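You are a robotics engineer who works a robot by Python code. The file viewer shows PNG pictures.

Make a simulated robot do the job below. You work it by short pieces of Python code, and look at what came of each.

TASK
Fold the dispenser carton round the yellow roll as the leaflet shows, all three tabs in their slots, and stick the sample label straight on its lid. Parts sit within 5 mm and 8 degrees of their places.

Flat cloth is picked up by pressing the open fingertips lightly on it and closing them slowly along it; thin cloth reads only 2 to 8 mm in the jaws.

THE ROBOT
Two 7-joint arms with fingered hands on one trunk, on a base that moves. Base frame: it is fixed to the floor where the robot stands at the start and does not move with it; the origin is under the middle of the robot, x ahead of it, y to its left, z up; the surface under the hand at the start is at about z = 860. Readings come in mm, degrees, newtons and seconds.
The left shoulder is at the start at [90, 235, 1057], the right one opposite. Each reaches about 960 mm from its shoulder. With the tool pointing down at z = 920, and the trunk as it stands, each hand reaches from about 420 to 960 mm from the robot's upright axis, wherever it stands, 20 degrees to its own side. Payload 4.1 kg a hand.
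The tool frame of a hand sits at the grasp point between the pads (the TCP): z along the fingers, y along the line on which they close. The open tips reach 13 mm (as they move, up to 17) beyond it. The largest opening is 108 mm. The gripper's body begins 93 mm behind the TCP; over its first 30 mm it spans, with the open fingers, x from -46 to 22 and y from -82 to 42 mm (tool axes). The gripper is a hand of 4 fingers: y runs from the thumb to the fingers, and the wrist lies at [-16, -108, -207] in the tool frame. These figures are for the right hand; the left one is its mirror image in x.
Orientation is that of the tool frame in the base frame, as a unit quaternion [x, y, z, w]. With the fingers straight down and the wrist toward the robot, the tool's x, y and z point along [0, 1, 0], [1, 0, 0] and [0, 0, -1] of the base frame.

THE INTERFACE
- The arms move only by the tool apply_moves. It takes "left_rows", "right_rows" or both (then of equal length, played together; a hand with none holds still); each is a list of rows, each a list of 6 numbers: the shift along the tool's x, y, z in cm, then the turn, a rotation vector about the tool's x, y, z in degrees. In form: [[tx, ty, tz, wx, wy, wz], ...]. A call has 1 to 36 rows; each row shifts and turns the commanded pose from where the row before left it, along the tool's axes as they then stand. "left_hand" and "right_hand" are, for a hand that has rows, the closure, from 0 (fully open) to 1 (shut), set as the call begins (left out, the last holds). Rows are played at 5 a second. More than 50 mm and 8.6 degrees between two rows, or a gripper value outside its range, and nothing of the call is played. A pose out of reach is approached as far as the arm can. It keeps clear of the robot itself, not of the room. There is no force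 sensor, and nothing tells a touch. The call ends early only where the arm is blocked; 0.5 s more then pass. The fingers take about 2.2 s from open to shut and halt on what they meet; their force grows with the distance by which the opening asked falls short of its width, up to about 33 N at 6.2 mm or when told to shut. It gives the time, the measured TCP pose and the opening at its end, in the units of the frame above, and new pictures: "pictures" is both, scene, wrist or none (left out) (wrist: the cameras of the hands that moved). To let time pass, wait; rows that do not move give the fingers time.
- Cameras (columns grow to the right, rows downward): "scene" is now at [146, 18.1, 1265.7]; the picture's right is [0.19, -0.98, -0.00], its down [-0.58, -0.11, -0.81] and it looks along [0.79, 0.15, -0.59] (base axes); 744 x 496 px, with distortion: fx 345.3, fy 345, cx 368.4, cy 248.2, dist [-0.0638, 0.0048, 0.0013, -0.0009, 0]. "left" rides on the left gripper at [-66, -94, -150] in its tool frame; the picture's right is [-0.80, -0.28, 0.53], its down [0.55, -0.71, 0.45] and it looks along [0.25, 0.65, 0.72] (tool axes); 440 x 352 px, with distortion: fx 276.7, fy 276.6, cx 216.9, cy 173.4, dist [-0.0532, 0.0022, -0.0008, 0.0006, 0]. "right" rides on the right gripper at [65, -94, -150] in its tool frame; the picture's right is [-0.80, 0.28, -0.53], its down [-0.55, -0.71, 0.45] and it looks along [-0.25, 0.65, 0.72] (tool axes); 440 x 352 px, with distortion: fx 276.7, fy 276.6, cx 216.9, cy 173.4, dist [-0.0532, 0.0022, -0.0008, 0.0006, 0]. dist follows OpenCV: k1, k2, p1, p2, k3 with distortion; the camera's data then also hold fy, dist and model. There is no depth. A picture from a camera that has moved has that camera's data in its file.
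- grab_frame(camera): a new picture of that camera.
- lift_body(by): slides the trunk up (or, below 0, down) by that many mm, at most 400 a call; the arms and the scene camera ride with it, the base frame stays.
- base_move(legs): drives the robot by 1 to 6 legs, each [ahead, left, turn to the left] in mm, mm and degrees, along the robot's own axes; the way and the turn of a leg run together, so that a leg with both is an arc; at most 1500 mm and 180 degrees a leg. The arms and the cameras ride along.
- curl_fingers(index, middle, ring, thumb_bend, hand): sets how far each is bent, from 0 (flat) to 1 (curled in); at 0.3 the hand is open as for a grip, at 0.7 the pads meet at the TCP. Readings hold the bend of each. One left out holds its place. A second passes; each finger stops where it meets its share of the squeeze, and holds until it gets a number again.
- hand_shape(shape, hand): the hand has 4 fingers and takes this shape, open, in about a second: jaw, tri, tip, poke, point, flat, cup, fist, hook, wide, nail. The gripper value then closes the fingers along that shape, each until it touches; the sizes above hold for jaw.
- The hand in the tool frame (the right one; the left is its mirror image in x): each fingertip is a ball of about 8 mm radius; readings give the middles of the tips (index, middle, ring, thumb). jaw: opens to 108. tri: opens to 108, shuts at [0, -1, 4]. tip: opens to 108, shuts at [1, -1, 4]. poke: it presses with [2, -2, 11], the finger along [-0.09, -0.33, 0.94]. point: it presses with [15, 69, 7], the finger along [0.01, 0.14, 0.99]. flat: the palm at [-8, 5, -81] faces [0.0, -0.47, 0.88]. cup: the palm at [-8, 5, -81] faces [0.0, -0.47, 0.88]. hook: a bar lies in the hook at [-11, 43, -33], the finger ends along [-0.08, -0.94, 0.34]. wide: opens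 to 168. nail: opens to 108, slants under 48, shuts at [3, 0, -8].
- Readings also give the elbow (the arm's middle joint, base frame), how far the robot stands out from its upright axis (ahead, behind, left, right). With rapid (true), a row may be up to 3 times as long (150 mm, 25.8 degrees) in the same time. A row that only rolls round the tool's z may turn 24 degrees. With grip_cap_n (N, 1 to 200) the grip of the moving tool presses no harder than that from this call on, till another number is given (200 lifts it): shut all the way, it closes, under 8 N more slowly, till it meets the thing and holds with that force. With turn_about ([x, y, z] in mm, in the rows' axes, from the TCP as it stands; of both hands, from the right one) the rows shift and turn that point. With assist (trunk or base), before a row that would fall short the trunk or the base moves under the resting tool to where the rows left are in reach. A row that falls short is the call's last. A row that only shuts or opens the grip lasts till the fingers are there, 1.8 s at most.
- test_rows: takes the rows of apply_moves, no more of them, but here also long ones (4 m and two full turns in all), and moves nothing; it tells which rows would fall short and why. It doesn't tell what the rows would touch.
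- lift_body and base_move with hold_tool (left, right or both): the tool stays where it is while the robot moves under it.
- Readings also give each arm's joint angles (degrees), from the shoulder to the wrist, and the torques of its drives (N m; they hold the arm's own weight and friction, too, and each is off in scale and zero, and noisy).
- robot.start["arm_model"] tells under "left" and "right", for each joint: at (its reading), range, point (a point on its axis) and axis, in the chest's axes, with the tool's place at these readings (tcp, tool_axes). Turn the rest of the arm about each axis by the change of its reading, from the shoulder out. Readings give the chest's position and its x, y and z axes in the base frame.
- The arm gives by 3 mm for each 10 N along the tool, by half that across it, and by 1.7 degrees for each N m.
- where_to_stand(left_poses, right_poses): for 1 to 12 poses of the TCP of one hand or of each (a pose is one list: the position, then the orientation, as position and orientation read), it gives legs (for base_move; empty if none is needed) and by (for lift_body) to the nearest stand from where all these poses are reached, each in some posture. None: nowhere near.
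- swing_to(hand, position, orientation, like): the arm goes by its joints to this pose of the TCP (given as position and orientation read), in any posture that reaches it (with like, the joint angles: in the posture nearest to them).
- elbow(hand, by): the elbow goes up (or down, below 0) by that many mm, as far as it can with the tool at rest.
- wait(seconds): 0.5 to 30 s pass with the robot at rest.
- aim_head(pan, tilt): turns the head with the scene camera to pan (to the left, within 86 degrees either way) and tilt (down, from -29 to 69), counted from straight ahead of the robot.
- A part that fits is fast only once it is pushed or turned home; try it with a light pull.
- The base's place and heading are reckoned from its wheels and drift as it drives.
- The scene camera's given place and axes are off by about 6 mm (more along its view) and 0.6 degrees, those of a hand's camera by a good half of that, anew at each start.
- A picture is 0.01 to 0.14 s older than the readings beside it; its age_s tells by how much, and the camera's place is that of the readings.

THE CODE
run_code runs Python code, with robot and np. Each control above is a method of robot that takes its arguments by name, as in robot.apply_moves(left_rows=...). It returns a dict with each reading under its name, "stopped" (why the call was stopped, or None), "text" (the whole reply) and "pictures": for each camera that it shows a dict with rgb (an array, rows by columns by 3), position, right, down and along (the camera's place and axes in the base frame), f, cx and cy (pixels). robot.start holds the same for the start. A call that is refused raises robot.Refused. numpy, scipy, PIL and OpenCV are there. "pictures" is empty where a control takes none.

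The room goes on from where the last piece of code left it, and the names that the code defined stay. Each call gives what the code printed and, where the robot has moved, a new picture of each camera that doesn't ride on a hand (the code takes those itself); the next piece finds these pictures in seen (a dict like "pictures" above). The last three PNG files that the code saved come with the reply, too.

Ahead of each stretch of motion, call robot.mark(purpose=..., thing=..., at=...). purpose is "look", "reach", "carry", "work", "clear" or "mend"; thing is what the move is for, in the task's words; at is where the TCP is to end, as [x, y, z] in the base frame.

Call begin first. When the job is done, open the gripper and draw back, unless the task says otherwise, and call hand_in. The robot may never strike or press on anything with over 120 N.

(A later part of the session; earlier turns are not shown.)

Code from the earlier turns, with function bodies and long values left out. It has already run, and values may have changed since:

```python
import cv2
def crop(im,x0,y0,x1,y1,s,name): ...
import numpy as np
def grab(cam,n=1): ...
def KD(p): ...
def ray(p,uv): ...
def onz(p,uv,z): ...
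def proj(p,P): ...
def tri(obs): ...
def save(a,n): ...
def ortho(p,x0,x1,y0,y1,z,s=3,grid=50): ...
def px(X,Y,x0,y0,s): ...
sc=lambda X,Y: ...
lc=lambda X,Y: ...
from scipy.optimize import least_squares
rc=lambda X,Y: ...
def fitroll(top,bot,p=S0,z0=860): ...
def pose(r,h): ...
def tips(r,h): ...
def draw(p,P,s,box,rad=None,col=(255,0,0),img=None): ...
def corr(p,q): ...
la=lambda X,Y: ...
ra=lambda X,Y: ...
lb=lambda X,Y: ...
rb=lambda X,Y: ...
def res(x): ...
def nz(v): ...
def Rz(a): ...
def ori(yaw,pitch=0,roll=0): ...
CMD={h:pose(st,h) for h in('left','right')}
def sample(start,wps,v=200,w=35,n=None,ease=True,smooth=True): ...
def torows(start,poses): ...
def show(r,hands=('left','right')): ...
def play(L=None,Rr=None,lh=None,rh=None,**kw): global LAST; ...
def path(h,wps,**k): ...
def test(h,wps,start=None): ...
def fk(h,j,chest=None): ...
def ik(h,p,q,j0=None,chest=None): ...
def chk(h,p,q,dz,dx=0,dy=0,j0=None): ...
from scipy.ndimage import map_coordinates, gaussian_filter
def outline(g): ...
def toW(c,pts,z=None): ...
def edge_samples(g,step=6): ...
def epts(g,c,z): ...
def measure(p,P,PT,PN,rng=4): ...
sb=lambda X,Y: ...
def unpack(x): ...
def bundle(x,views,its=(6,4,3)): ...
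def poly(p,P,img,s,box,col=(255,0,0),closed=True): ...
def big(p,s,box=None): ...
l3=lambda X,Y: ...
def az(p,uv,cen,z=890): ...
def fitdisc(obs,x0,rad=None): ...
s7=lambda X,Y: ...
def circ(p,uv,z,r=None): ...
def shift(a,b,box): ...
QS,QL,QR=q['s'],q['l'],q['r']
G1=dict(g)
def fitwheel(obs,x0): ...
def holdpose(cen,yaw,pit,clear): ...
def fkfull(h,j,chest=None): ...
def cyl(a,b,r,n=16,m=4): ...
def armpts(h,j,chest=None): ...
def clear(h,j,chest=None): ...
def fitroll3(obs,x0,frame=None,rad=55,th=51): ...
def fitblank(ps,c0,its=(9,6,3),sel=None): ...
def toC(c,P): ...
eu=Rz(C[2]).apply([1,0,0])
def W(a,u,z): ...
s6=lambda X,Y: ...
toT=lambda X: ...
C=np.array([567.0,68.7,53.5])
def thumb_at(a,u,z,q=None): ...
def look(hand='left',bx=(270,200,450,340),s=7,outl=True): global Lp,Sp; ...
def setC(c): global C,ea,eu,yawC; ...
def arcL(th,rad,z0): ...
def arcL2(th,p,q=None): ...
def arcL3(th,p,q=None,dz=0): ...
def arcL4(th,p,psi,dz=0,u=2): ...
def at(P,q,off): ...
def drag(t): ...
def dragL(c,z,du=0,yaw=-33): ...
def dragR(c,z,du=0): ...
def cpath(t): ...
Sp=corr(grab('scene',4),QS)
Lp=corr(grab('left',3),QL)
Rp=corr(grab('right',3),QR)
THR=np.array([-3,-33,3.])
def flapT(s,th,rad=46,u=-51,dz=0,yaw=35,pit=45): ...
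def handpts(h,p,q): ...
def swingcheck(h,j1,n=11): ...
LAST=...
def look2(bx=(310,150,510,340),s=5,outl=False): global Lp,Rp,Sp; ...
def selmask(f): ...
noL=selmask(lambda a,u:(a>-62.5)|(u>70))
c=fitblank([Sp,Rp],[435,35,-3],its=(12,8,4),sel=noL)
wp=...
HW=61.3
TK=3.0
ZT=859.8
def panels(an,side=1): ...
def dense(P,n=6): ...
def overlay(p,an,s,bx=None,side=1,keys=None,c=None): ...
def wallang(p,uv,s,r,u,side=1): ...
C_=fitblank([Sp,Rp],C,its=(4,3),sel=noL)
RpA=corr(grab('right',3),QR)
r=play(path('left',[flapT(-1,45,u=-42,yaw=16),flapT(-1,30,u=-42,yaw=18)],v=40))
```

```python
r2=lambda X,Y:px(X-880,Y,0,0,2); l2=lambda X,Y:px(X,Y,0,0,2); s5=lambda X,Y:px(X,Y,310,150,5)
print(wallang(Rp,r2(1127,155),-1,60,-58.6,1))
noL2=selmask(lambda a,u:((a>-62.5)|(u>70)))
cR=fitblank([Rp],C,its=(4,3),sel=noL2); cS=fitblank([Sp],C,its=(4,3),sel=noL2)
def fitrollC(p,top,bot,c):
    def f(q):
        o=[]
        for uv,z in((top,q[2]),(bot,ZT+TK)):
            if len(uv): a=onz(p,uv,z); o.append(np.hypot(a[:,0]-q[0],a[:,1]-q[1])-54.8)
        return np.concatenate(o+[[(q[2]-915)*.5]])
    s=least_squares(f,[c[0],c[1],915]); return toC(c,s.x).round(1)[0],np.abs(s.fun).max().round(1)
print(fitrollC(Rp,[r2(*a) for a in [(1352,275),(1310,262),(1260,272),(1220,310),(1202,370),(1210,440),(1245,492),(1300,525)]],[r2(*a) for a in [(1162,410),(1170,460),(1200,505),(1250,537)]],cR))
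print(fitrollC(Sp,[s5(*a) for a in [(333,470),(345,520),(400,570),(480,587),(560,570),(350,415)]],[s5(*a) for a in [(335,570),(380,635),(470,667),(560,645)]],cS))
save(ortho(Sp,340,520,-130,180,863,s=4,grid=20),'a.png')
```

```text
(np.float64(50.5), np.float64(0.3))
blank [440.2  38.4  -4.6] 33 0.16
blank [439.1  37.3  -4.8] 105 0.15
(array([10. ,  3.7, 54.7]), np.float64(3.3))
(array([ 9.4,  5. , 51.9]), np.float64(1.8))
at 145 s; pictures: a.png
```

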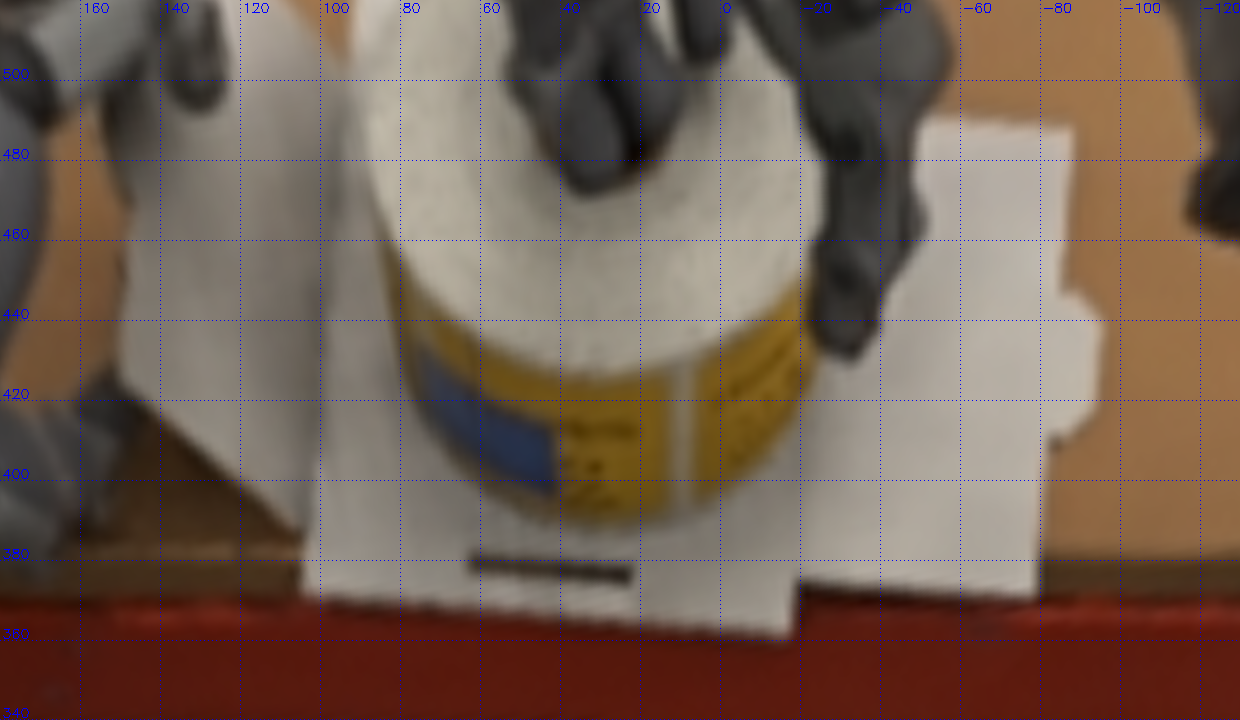

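```python
import inspect
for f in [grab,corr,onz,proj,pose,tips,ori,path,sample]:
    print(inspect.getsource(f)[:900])
setC([439.7,37.8,-4.7])
look2(bx=(200,120,560,380),s=4,outl=True)
save(big(Sp,2),'s.png')
print(LAST['text'])
```

```text
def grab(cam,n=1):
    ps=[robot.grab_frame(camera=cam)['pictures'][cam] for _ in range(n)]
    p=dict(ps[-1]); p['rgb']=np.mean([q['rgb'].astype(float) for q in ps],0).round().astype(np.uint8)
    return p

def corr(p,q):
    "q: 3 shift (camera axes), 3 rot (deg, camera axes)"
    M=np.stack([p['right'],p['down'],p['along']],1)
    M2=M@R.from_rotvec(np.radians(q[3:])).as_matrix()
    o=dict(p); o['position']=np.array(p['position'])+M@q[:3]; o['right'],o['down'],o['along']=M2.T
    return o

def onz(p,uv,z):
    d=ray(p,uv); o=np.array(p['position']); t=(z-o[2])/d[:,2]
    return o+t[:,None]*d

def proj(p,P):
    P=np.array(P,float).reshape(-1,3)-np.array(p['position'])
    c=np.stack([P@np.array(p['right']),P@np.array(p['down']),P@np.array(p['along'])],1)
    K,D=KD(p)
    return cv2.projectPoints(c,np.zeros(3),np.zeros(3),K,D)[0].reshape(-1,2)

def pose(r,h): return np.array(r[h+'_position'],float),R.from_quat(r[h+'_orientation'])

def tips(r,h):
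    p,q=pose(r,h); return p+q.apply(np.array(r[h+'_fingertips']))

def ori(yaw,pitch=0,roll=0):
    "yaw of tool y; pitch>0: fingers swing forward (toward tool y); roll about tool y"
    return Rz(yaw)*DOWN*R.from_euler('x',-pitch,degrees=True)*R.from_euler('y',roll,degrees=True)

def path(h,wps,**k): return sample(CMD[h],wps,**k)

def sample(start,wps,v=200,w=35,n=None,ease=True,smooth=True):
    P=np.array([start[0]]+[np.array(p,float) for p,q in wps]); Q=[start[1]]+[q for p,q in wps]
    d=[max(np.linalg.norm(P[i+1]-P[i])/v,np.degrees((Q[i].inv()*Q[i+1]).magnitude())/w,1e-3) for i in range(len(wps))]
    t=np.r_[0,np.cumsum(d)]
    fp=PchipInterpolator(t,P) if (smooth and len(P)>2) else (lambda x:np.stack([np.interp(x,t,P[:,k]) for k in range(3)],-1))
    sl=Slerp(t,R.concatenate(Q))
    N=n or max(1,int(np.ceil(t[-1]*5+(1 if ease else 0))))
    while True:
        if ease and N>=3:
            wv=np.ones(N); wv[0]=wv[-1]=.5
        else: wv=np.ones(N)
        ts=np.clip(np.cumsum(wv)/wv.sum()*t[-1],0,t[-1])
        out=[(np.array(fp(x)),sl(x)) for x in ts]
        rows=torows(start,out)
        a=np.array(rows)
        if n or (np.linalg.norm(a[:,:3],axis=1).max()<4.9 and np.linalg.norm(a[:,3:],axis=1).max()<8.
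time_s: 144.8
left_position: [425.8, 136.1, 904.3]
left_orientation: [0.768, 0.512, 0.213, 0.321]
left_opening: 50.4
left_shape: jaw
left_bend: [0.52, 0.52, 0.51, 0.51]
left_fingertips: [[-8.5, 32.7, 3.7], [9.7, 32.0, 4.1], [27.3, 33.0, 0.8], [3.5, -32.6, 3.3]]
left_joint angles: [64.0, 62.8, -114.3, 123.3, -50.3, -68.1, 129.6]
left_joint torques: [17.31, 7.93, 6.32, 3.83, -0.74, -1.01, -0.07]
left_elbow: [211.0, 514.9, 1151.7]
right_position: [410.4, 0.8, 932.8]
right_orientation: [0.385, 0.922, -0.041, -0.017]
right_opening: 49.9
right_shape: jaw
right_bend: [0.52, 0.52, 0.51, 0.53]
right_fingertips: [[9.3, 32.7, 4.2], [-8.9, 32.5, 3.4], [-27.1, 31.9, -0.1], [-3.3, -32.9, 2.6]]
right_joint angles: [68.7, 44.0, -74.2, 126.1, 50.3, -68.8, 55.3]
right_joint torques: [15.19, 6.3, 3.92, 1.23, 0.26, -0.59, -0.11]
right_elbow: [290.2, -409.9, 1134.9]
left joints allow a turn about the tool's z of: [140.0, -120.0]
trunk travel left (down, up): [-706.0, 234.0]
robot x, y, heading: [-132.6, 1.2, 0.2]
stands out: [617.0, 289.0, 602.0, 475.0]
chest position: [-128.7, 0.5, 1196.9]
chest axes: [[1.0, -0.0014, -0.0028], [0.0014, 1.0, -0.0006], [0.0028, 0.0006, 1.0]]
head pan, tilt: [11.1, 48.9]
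at 145 s; pictures: l.png, a.png, s.png
```

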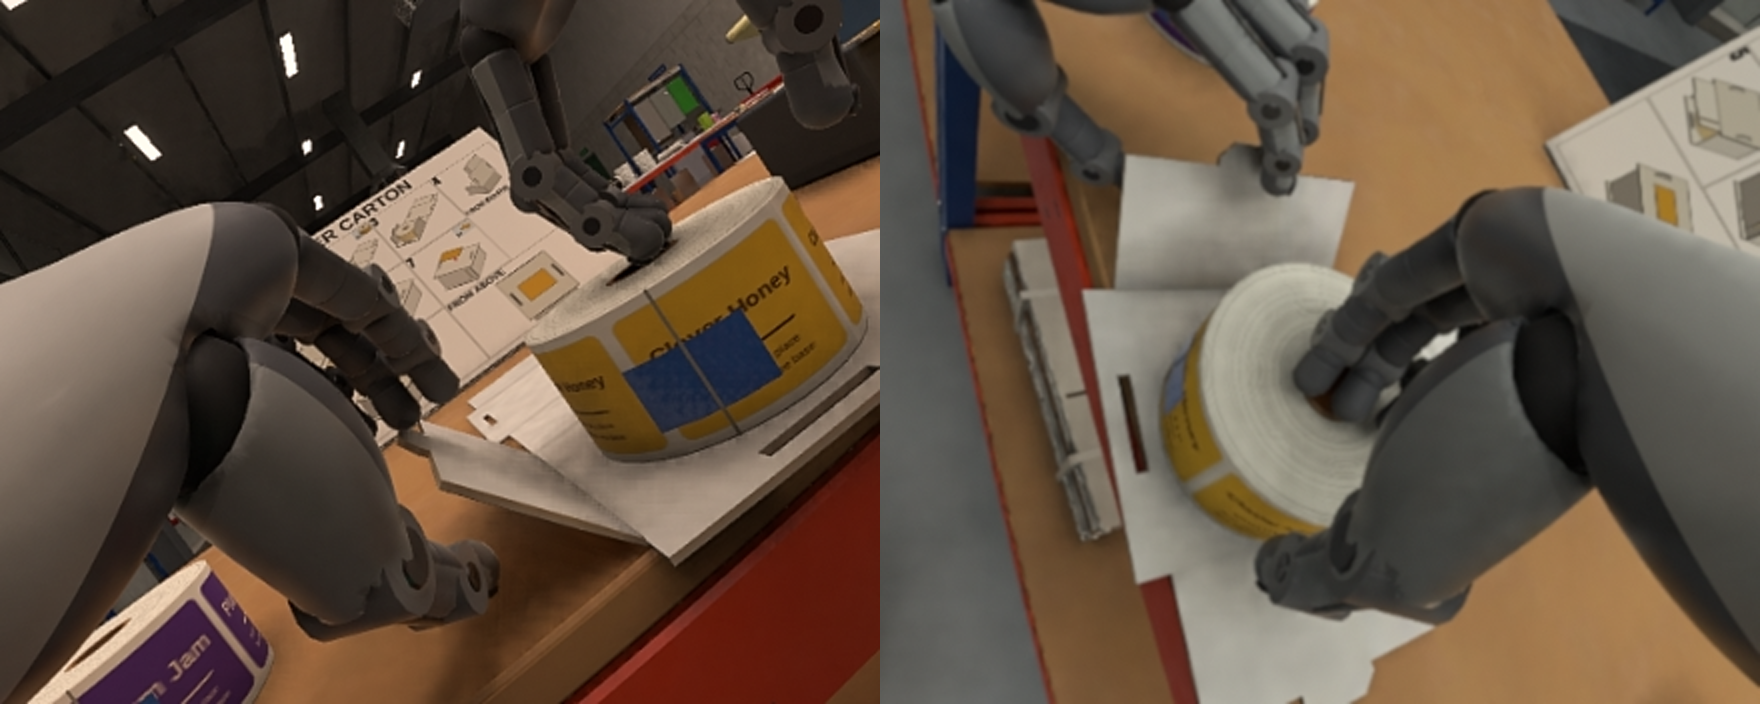

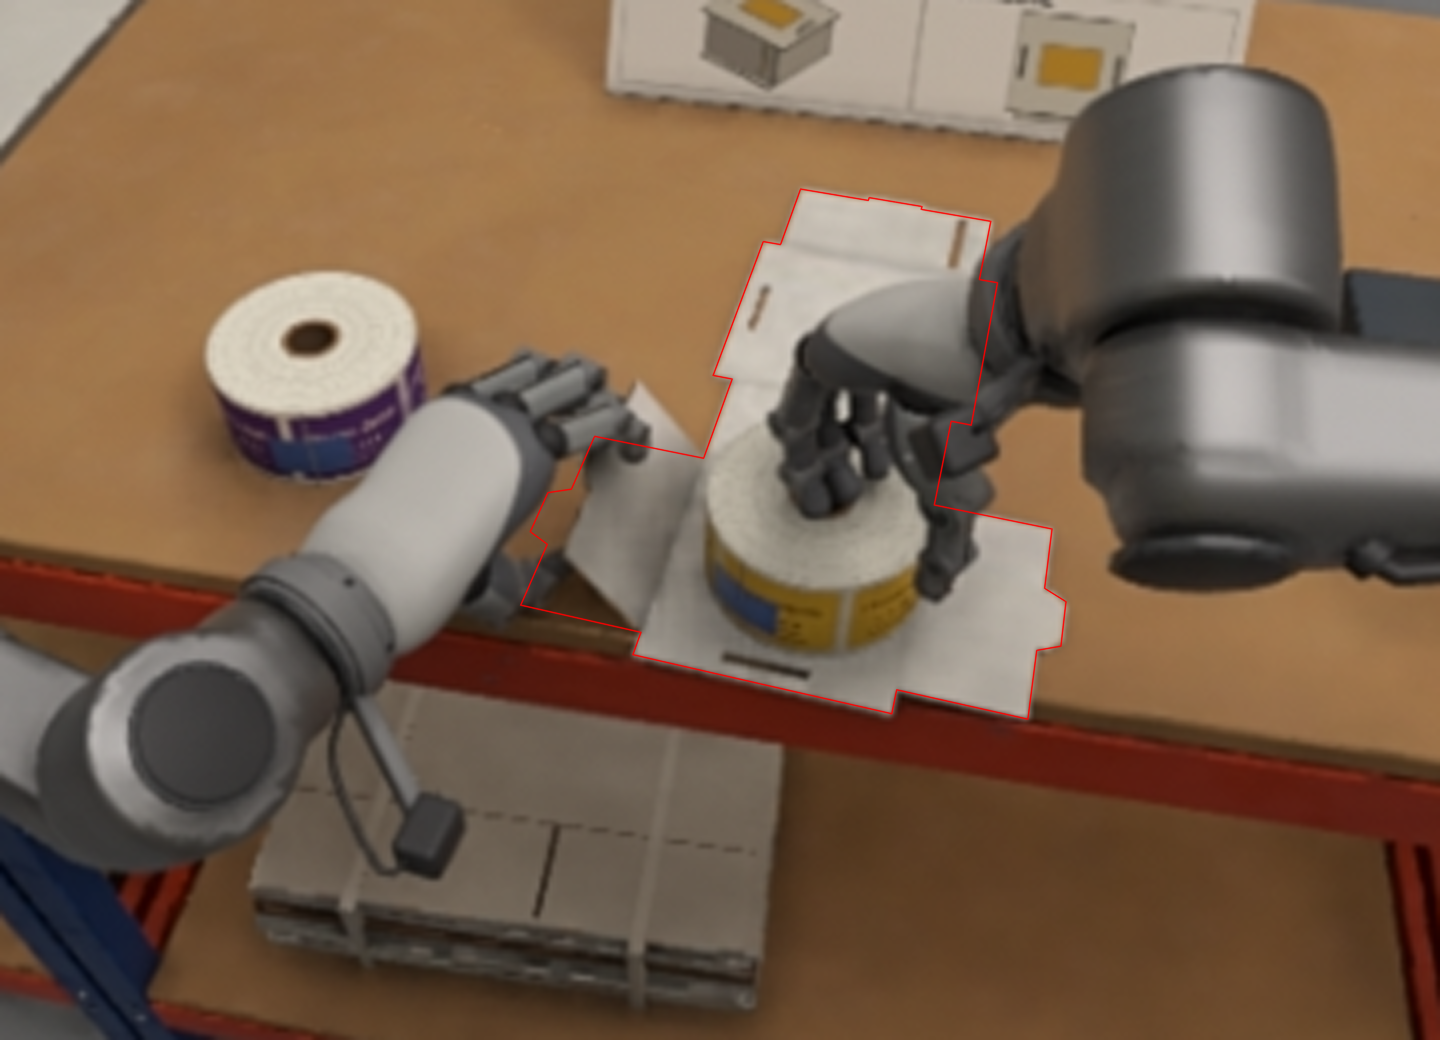

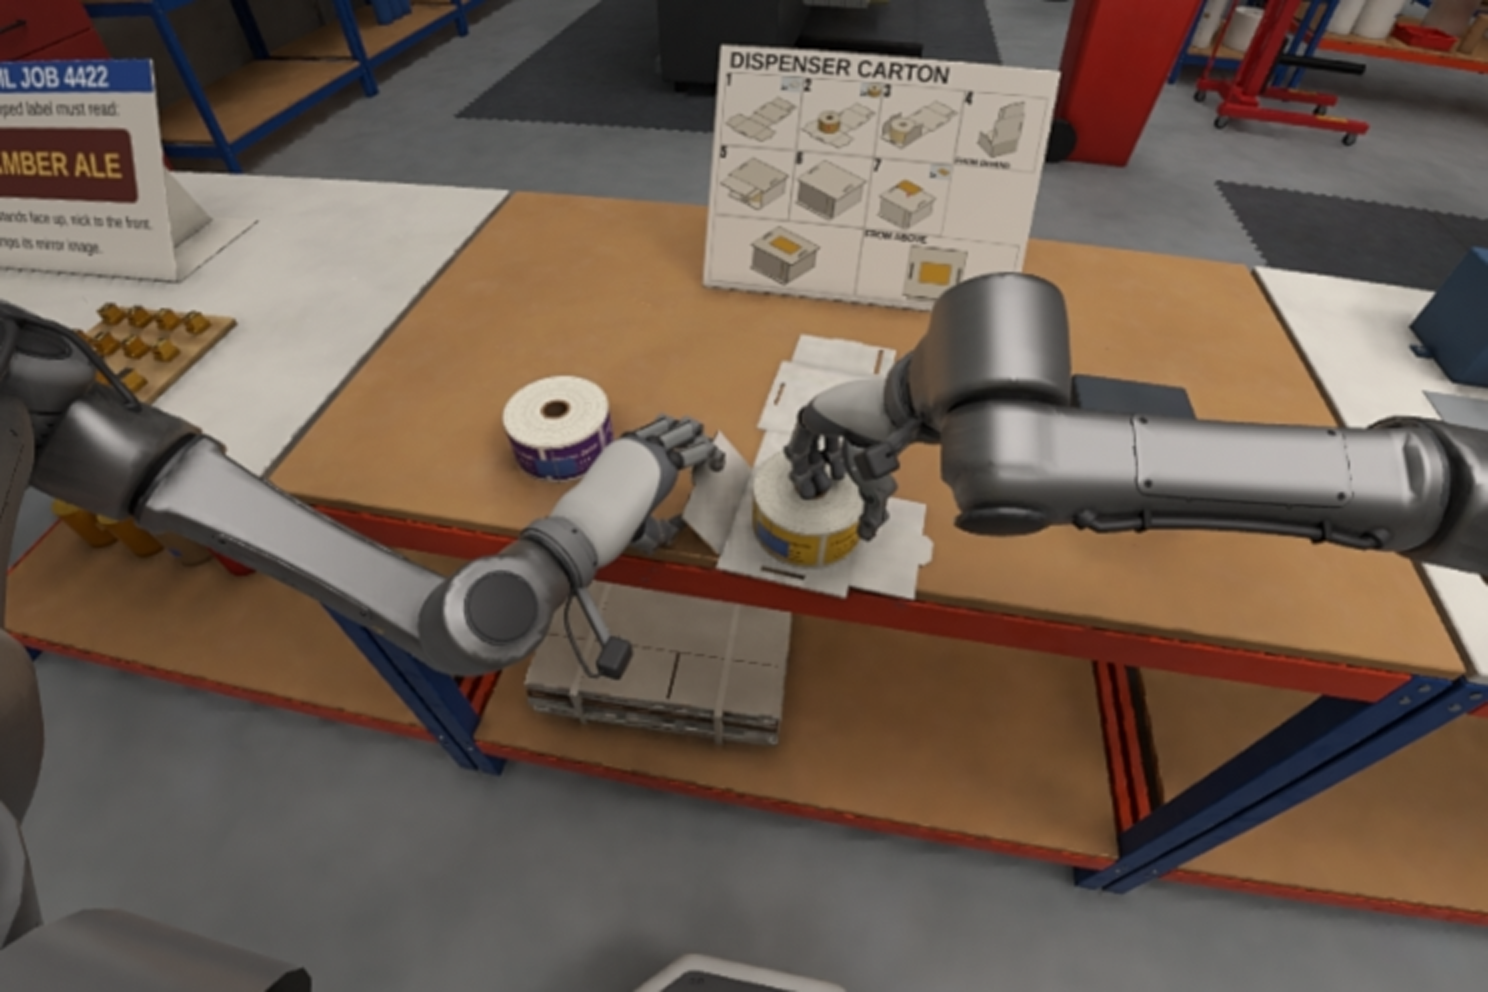

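```python
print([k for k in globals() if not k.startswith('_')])
for h in ('left','right'): print(h,toC(C,tips(LAST,h)).round(1).tolist())
im=overlay(Rp,(50,0,0,0,0),3,keys=['base','bslot','L','R']); save(im,'r.png')
im=overlay(Lp,(50,0,0,0,0),3,keys=['base','bslot','L','back','lid','front']); save(im,'l.png')
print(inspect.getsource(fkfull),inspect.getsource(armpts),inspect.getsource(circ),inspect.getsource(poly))
```

```text
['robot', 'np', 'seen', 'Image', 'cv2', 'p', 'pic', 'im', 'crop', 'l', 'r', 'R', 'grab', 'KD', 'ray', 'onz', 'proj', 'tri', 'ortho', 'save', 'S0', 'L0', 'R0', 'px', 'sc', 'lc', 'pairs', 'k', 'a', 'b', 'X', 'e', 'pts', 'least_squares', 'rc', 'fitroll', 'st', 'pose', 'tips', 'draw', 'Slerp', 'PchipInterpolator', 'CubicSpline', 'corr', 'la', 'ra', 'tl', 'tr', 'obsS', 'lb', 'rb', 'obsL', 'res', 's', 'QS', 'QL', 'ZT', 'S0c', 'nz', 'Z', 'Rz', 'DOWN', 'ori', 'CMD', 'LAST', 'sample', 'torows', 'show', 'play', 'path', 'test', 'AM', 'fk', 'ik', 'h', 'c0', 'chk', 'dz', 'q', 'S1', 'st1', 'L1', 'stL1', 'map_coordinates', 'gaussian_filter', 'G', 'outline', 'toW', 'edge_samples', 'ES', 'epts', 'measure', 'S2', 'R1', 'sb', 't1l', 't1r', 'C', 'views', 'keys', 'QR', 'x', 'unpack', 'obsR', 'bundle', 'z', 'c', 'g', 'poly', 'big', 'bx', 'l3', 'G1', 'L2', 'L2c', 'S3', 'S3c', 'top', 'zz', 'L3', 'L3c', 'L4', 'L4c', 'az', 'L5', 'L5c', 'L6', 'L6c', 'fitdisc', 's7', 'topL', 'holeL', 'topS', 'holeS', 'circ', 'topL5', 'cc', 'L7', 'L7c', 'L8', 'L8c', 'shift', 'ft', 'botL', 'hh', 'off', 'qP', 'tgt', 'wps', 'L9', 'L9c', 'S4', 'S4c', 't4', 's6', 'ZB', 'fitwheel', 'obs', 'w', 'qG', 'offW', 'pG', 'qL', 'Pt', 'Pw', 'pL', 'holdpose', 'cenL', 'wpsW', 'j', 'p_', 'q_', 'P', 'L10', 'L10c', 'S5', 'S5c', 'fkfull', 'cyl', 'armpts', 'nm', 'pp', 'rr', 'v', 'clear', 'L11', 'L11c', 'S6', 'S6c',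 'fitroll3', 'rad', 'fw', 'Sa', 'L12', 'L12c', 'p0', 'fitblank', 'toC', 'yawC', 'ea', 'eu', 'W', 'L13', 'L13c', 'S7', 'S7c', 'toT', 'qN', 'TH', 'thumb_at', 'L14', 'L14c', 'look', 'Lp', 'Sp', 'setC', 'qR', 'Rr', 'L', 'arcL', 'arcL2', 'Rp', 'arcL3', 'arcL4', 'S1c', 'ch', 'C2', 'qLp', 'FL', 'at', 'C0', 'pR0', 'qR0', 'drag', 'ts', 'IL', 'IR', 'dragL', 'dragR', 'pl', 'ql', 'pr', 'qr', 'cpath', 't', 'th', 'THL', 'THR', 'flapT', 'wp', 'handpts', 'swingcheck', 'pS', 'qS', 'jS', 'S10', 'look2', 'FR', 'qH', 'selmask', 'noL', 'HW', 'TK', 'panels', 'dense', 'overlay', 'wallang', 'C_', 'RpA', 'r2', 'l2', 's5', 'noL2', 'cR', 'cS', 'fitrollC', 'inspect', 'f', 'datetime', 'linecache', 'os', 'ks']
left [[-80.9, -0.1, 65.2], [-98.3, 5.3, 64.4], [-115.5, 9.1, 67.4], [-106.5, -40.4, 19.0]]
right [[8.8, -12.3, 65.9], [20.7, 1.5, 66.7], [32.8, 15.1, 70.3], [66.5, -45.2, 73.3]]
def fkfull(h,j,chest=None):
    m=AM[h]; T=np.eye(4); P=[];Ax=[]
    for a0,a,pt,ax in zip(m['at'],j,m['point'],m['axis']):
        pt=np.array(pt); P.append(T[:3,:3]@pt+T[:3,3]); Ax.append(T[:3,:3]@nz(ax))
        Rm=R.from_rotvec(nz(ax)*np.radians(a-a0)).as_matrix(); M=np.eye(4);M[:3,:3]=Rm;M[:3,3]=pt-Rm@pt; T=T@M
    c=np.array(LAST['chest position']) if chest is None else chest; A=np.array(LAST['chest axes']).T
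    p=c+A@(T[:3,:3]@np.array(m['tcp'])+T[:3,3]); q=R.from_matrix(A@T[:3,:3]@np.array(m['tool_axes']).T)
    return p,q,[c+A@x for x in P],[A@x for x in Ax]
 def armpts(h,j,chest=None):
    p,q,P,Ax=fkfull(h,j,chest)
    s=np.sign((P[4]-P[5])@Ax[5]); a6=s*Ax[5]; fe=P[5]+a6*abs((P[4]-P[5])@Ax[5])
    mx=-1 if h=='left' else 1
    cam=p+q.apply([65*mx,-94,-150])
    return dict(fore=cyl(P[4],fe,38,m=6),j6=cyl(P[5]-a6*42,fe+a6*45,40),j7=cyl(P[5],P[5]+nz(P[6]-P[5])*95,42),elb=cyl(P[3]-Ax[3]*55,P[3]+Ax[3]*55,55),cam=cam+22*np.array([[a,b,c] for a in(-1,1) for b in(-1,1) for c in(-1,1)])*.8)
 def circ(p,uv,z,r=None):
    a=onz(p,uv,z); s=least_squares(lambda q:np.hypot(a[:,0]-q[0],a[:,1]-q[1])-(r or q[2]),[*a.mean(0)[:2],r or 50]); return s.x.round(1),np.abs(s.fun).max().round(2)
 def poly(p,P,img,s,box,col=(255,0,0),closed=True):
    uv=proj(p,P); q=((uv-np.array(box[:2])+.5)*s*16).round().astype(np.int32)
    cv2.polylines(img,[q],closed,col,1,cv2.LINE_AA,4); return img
at 145 s; pictures: r.png, l.png
```

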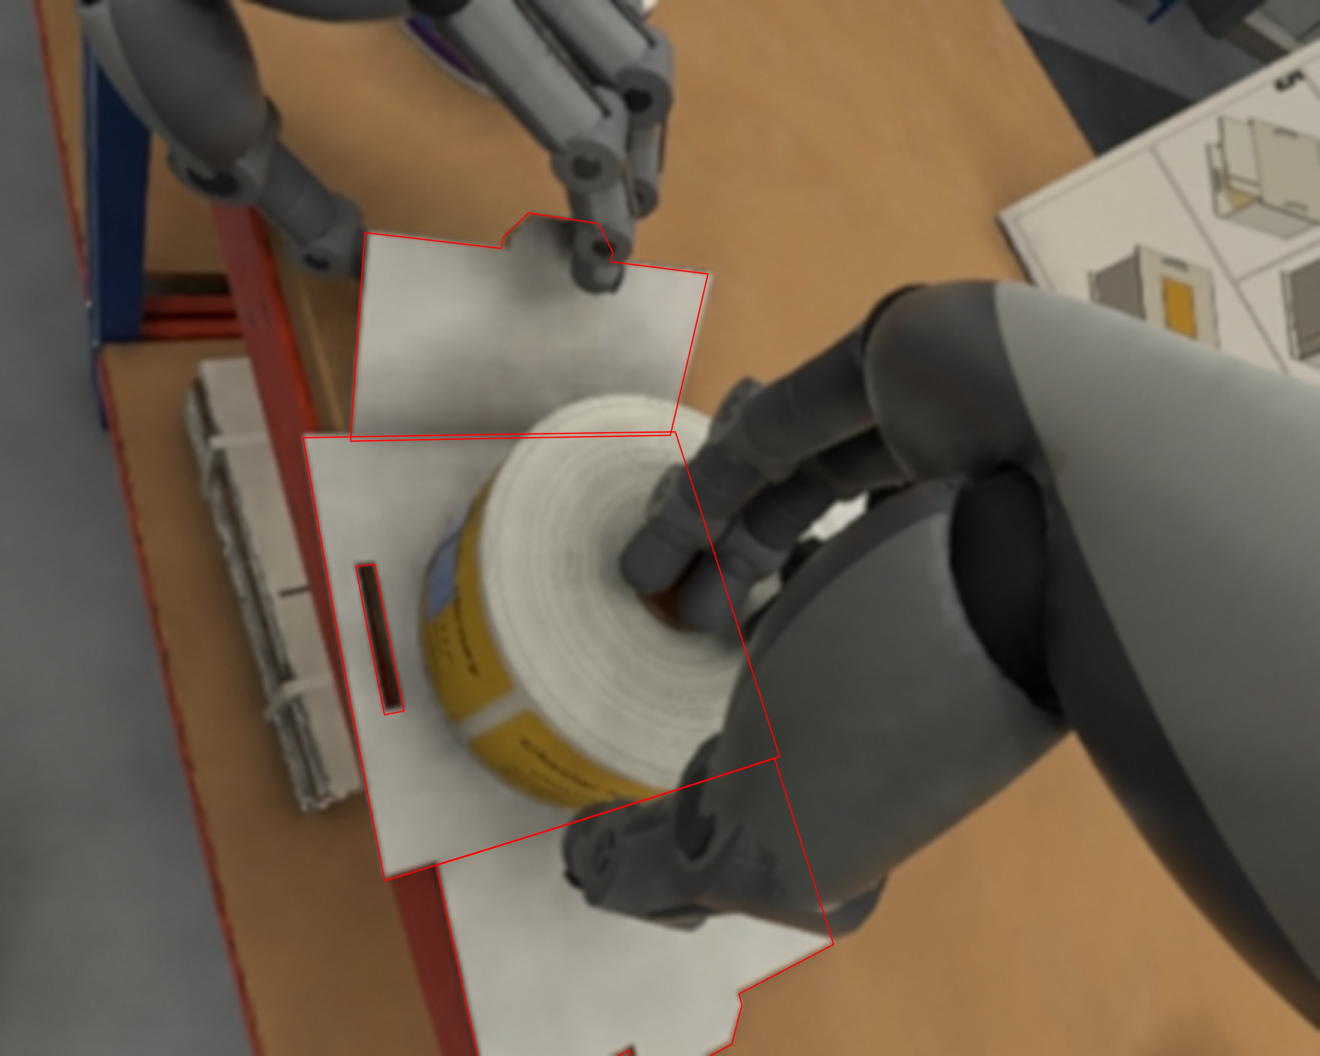

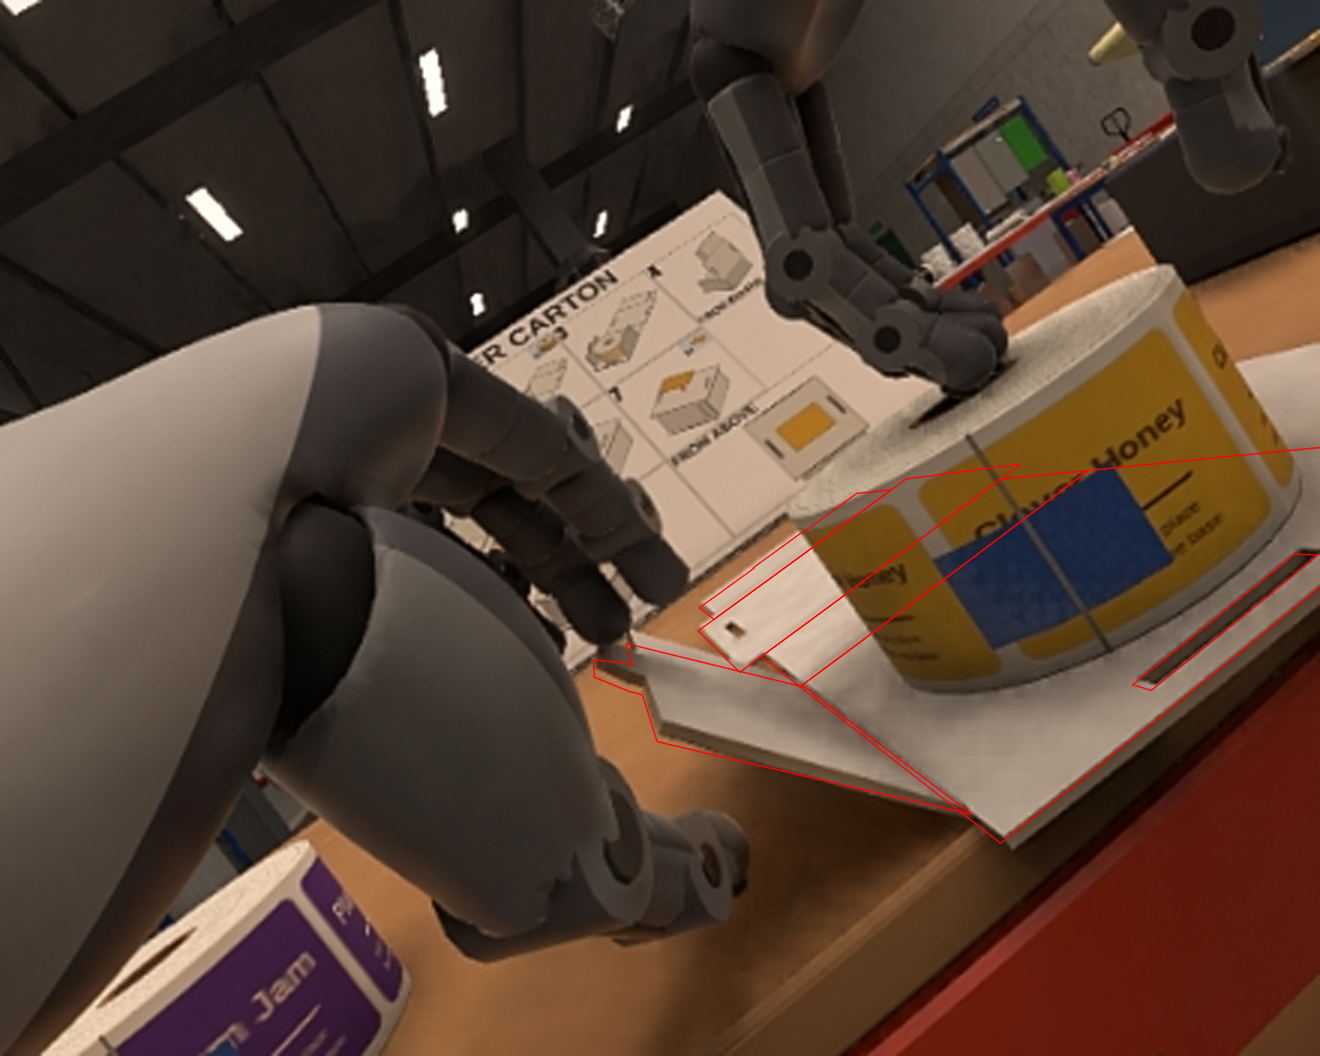

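```python
def THo(h,o): return np.array([(-7 if h=='right' else 7)*o/108,-(o+16)/2,2.7])
def G_(o): return 1-o/108
def st(): 
    for h in ('left','right'): print(h,'tipsC',toC(C,tips(LAST,h)).round(1).tolist())
qLb=ori(C[2]-18,38); oL=THo('left',95)
pl,ql=CMD['left']; pr,qr=CMD['right']
wl=[(pl-28*eu+[0,0,18],ql),at(W(-88,-92,30),ori(C[2]-18,42),oL),at(W(-52,-72,26),qLb,oL),at(W(-49,-49,16),qLb,oL),at(W(-49,-49,6),qLb,oL)]
qRp=ori(C[2]+45,28)
wr=[(pr+[0,0,20],qr),at(W(77,30,72),qRp,THR),at(W(73.5,32.5,42),qRp,THR)]
test('left',wl);test('right',wr)
for h,w in(('left',wl),('right',wr)):
    j,e=ik(h,*w[-1]); print(h,j.round(),round(e,1),clear(h,j))
```

```text
every row is in reach
left fingertips at the last pose, as now bent (base frame): [[453.0, 49.0, 922.0], [460.0, 67.0, 921.0], [465.0, 83.0, 924.0], [409.0, 81.0, 882.0]]
every row is in reach
right fingertips at the last pose, as now bent (base frame): [[503.0, 9.0, 932.0], [514.0, -5.0, 931.0], [525.0, -19.0, 935.0], [466.0, -38.0, 902.0]]
left [  69.   53. -113.  125.  -33.  -71.  122.] 0.0 {'fore': (120, 173), 'j6': (103, 176), 'j7': (92, 160), 'elb': (238, 277), 'cam': (134, 258)}
right [ 41.  43. -61. 119.   9. -44.  54.] 0.0 {'fore': (120, 424), 'j6': (106, 392), 'j7': (113, 342), 'elb': (170, 704), 'cam': (133, 336)}
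at 145 s; pictures: scene
```

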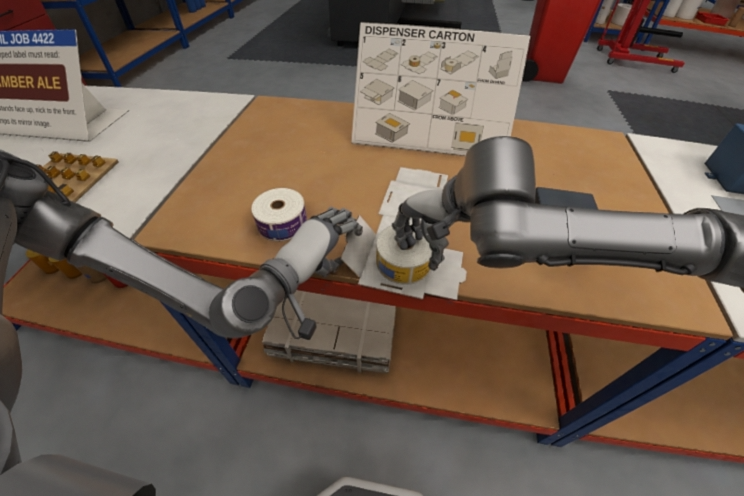

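```python
robot.mark(purpose='mend',thing='yellow roll',at=list(wr[-1][0]))
L=path('left',wl,v=90); Rr=path('right',wr,v=80,n=len(L))
r=play(L,Rr,lh=G_(95)); st()
look2(bx=(310,170,490,320),s=7,outl=True)
```

```text
left [428.2  70.1 907.8] err [-3.1  1.4  5.7] [ 0.3  0.2 -0.1] open 93.4 jaw j [68.5, 53.7, -112.4, 126.0, -32.8, -70.9, 119.9] elb [256.4, 467.1, 1150.0]
right [483.7 -17.4 919.6] err [-1.6  0.5 -0.3] [-0.3 -0.   0. ] open 50.0 jaw j [43.4, 45.4, -65.0, 119.0, 6.1, -43.3, 59.4] elb [200.7, -461.2, 1019.0]
left tipsC [[-7.8, 26.9, 78.1], [-27.0, 32.6, 78.9], [-44.0, 37.5, 81.0], [-49.2, -50.4, 12.7]]
right tipsC [[23.5, 62.7, 70.6], [35.9, 75.9, 72.1], [50.6, 87.4, 74.9], [73.9, 30.6, 41.5]]
at 147 s; pictures: scene, l.png, a.png
```

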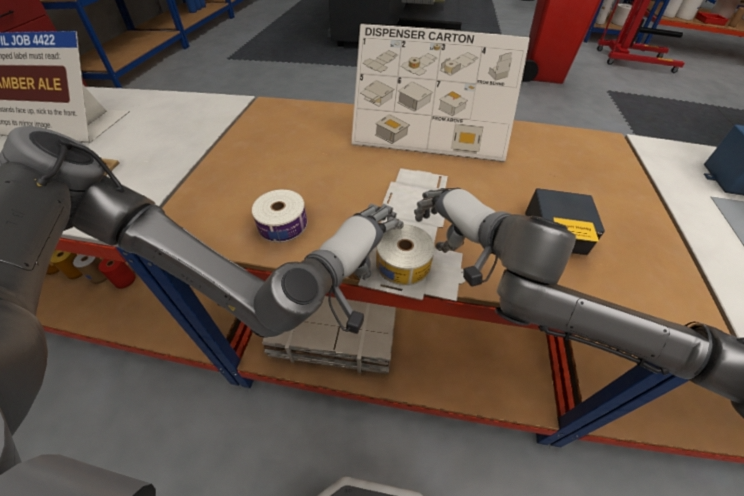

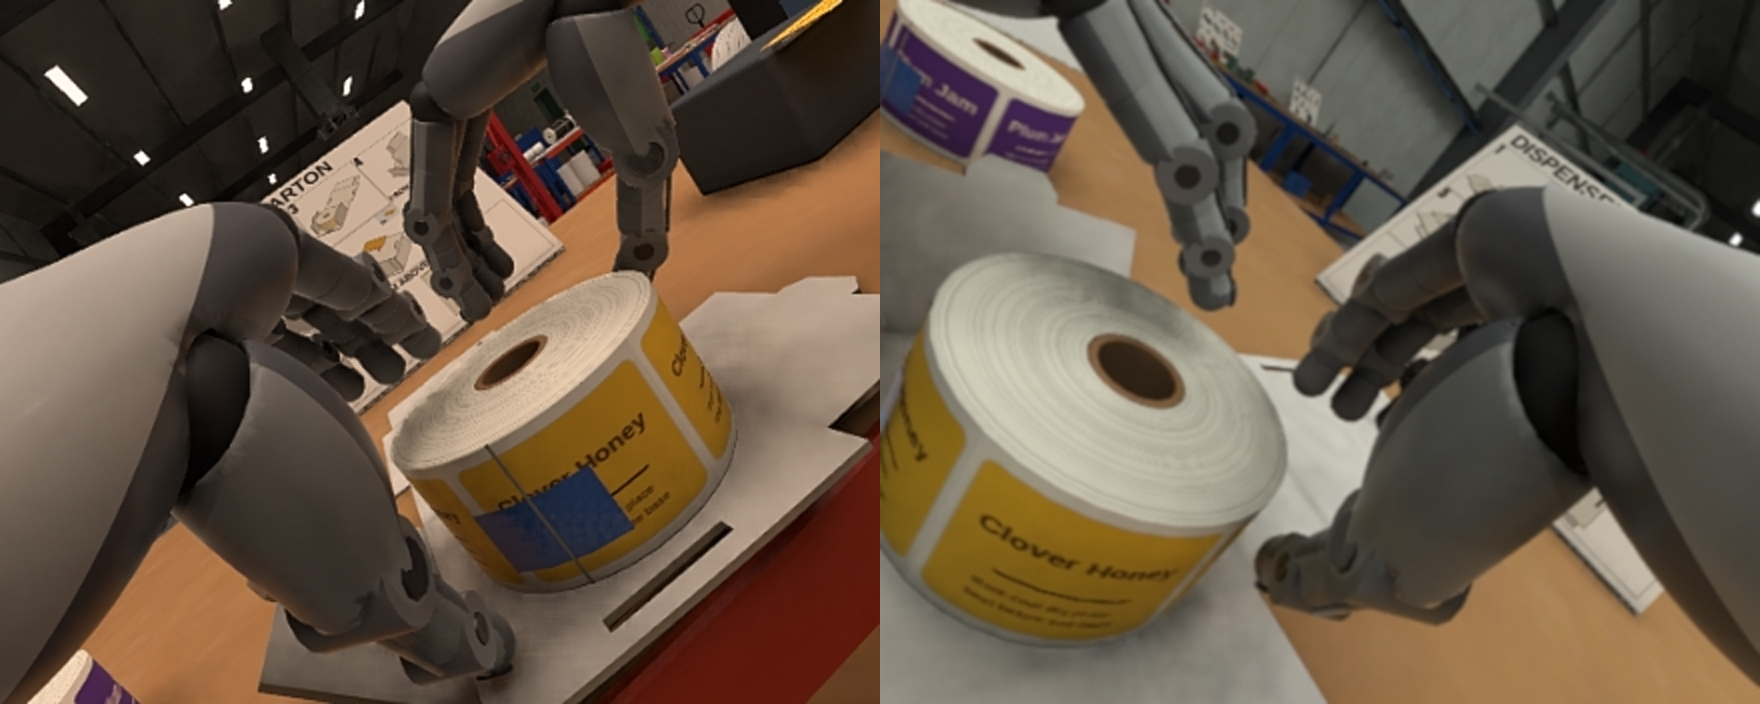

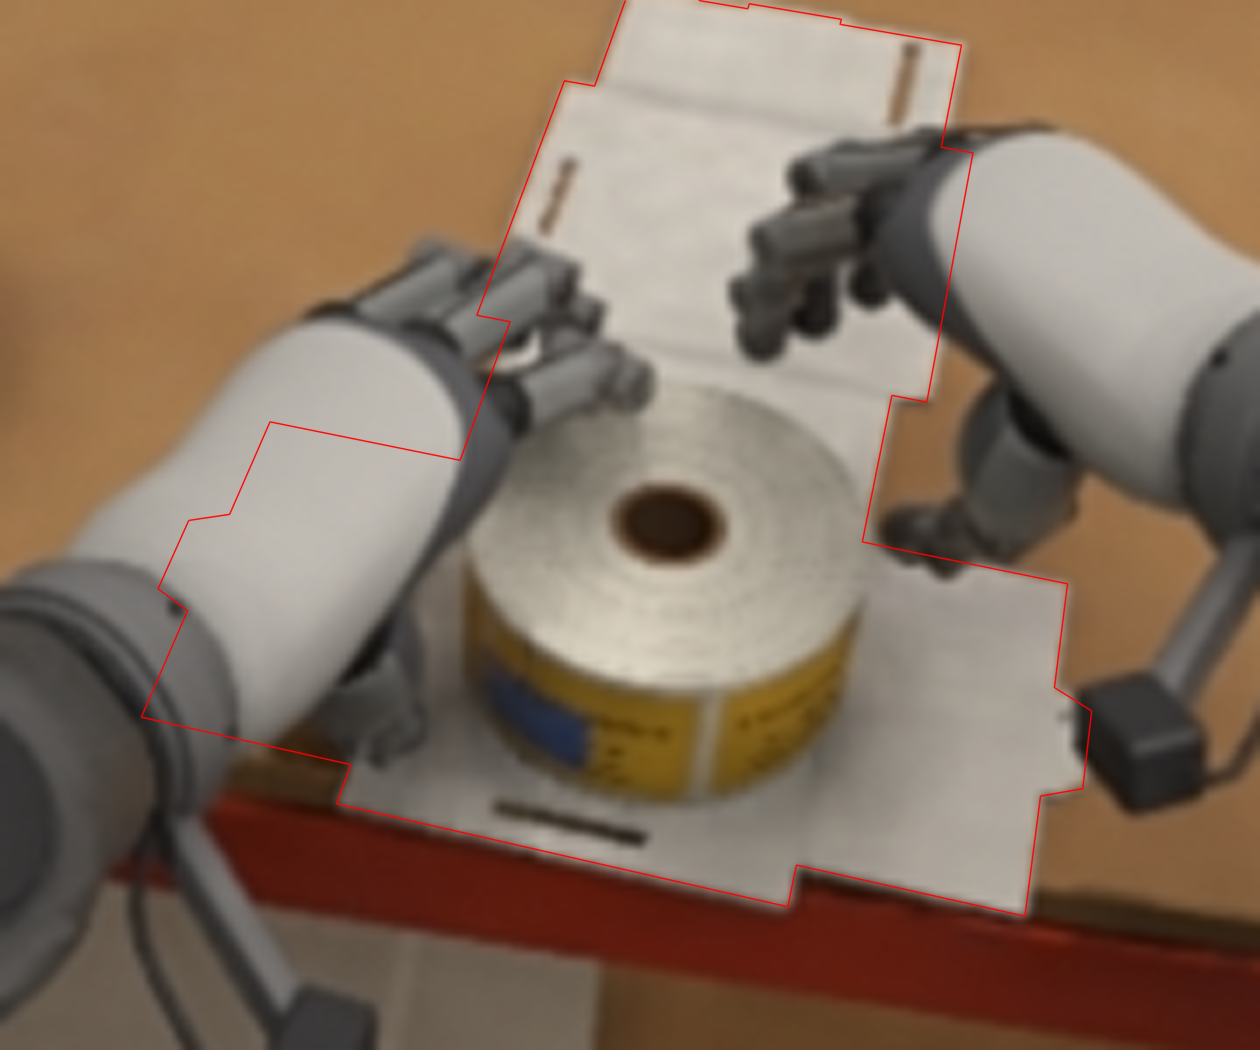

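```python
LpD,SpD=Lp,Sp
print('wall',wallang(Rp,np.array([(1135-880)/2-.5,231/2-.5]),-1,60,58.6))
def core(p,c0=(0,0),z=915.0,rad=15.2):
    "centre of the roll's core ring, by the edge between brown ring and white top"
    c=W(c0[0],c0[1],0)[:2]; g=cv2.cvtColor(p['rgb'],cv2.COLOR_RGB2GRAY).astype(float); t=np.radians(np.arange(0,360,10)); 
    for it in range(4):
        rs=np.arange(6,27,.25); pts=[]
        for a in t:
            P=np.c_[c[0]+rs*np.cos(a),c[1]+rs*np.sin(a),np.full(len(rs),z)]; uv=proj(p,P); v=map_coordinates(g,[uv[:,1],uv[:,0]],order=1)
            thr=v[-8:].mean()*0.72; i=np.where(v<thr)[0]
            if len(i) and i[-1]<len(rs)-4: pts.append(P[i[-1],:2])
        pts=np.array(pts); s=least_squares(lambda q:np.hypot(*(pts-q[:2]).T)-q[2],[*c,rad],loss='cauchy',f_scale=.5); c=s.x[:2]
    return toC(C,np.r_[c,z])[0,:2].round(1),s.x[2].round(1),len(pts)
print([core(p,(9.7,4.3)) for p in (Sp,Rp,Lp)])
tg=at(W(58,26,42),qRp,THR)
robot.mark(purpose='mend',thing='yellow roll',at=list(tg[0]))
r=play(None,path('right',[tg],v=25)); st()
look2(bx=(310,170,490,320),s=7,outl=True)
print([core(p,(1,1)) for p in (Sp,Rp,Lp)]); c1=fitblank([Sp],C,sel=noL2)
```

```text
wall (np.float64(53.6), np.float64(1.9))
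[(array([10.3,  3. ]), np.float64(14.7), 36), (array([9.9, 4.9]), np.float64(15.5), 36), (array([11.2,  9.1]), np.float64(15.8), 36)]
right [478.3  -3.  920.3] err [-1.8 -1.1  0.4] [-0.3 -0.   0. ] open 51.1 jaw j [43.7, 43.5, -65.4, 119.3, 5.3, -45.5, 59.5] elb [205.6, -448.8, 1012.6]
left tipsC [[-7.7, 29.3, 79.5], [-26.9, 34.9, 80.3], [-43.8, 39.9, 82.4], [-49.7, -49.1, 14.3]]
right tipsC [[9.6, 56.2, 71.3], [22.0, 69.3, 72.8], [36.7, 80.8, 75.6], [60.0, 24.0, 42.2]]
[(array([ 4.6, -0.8]), np.float64(14.7), 36), (array([4.1, 1.2]), np.float64(15.4), 36), (array([5.5, 3.1]), np.float64(15.8), 36)]
blank [439.5  37.3  -4.8] 90 0.18
at 149 s; pictures: scene, l.png, a.png
```

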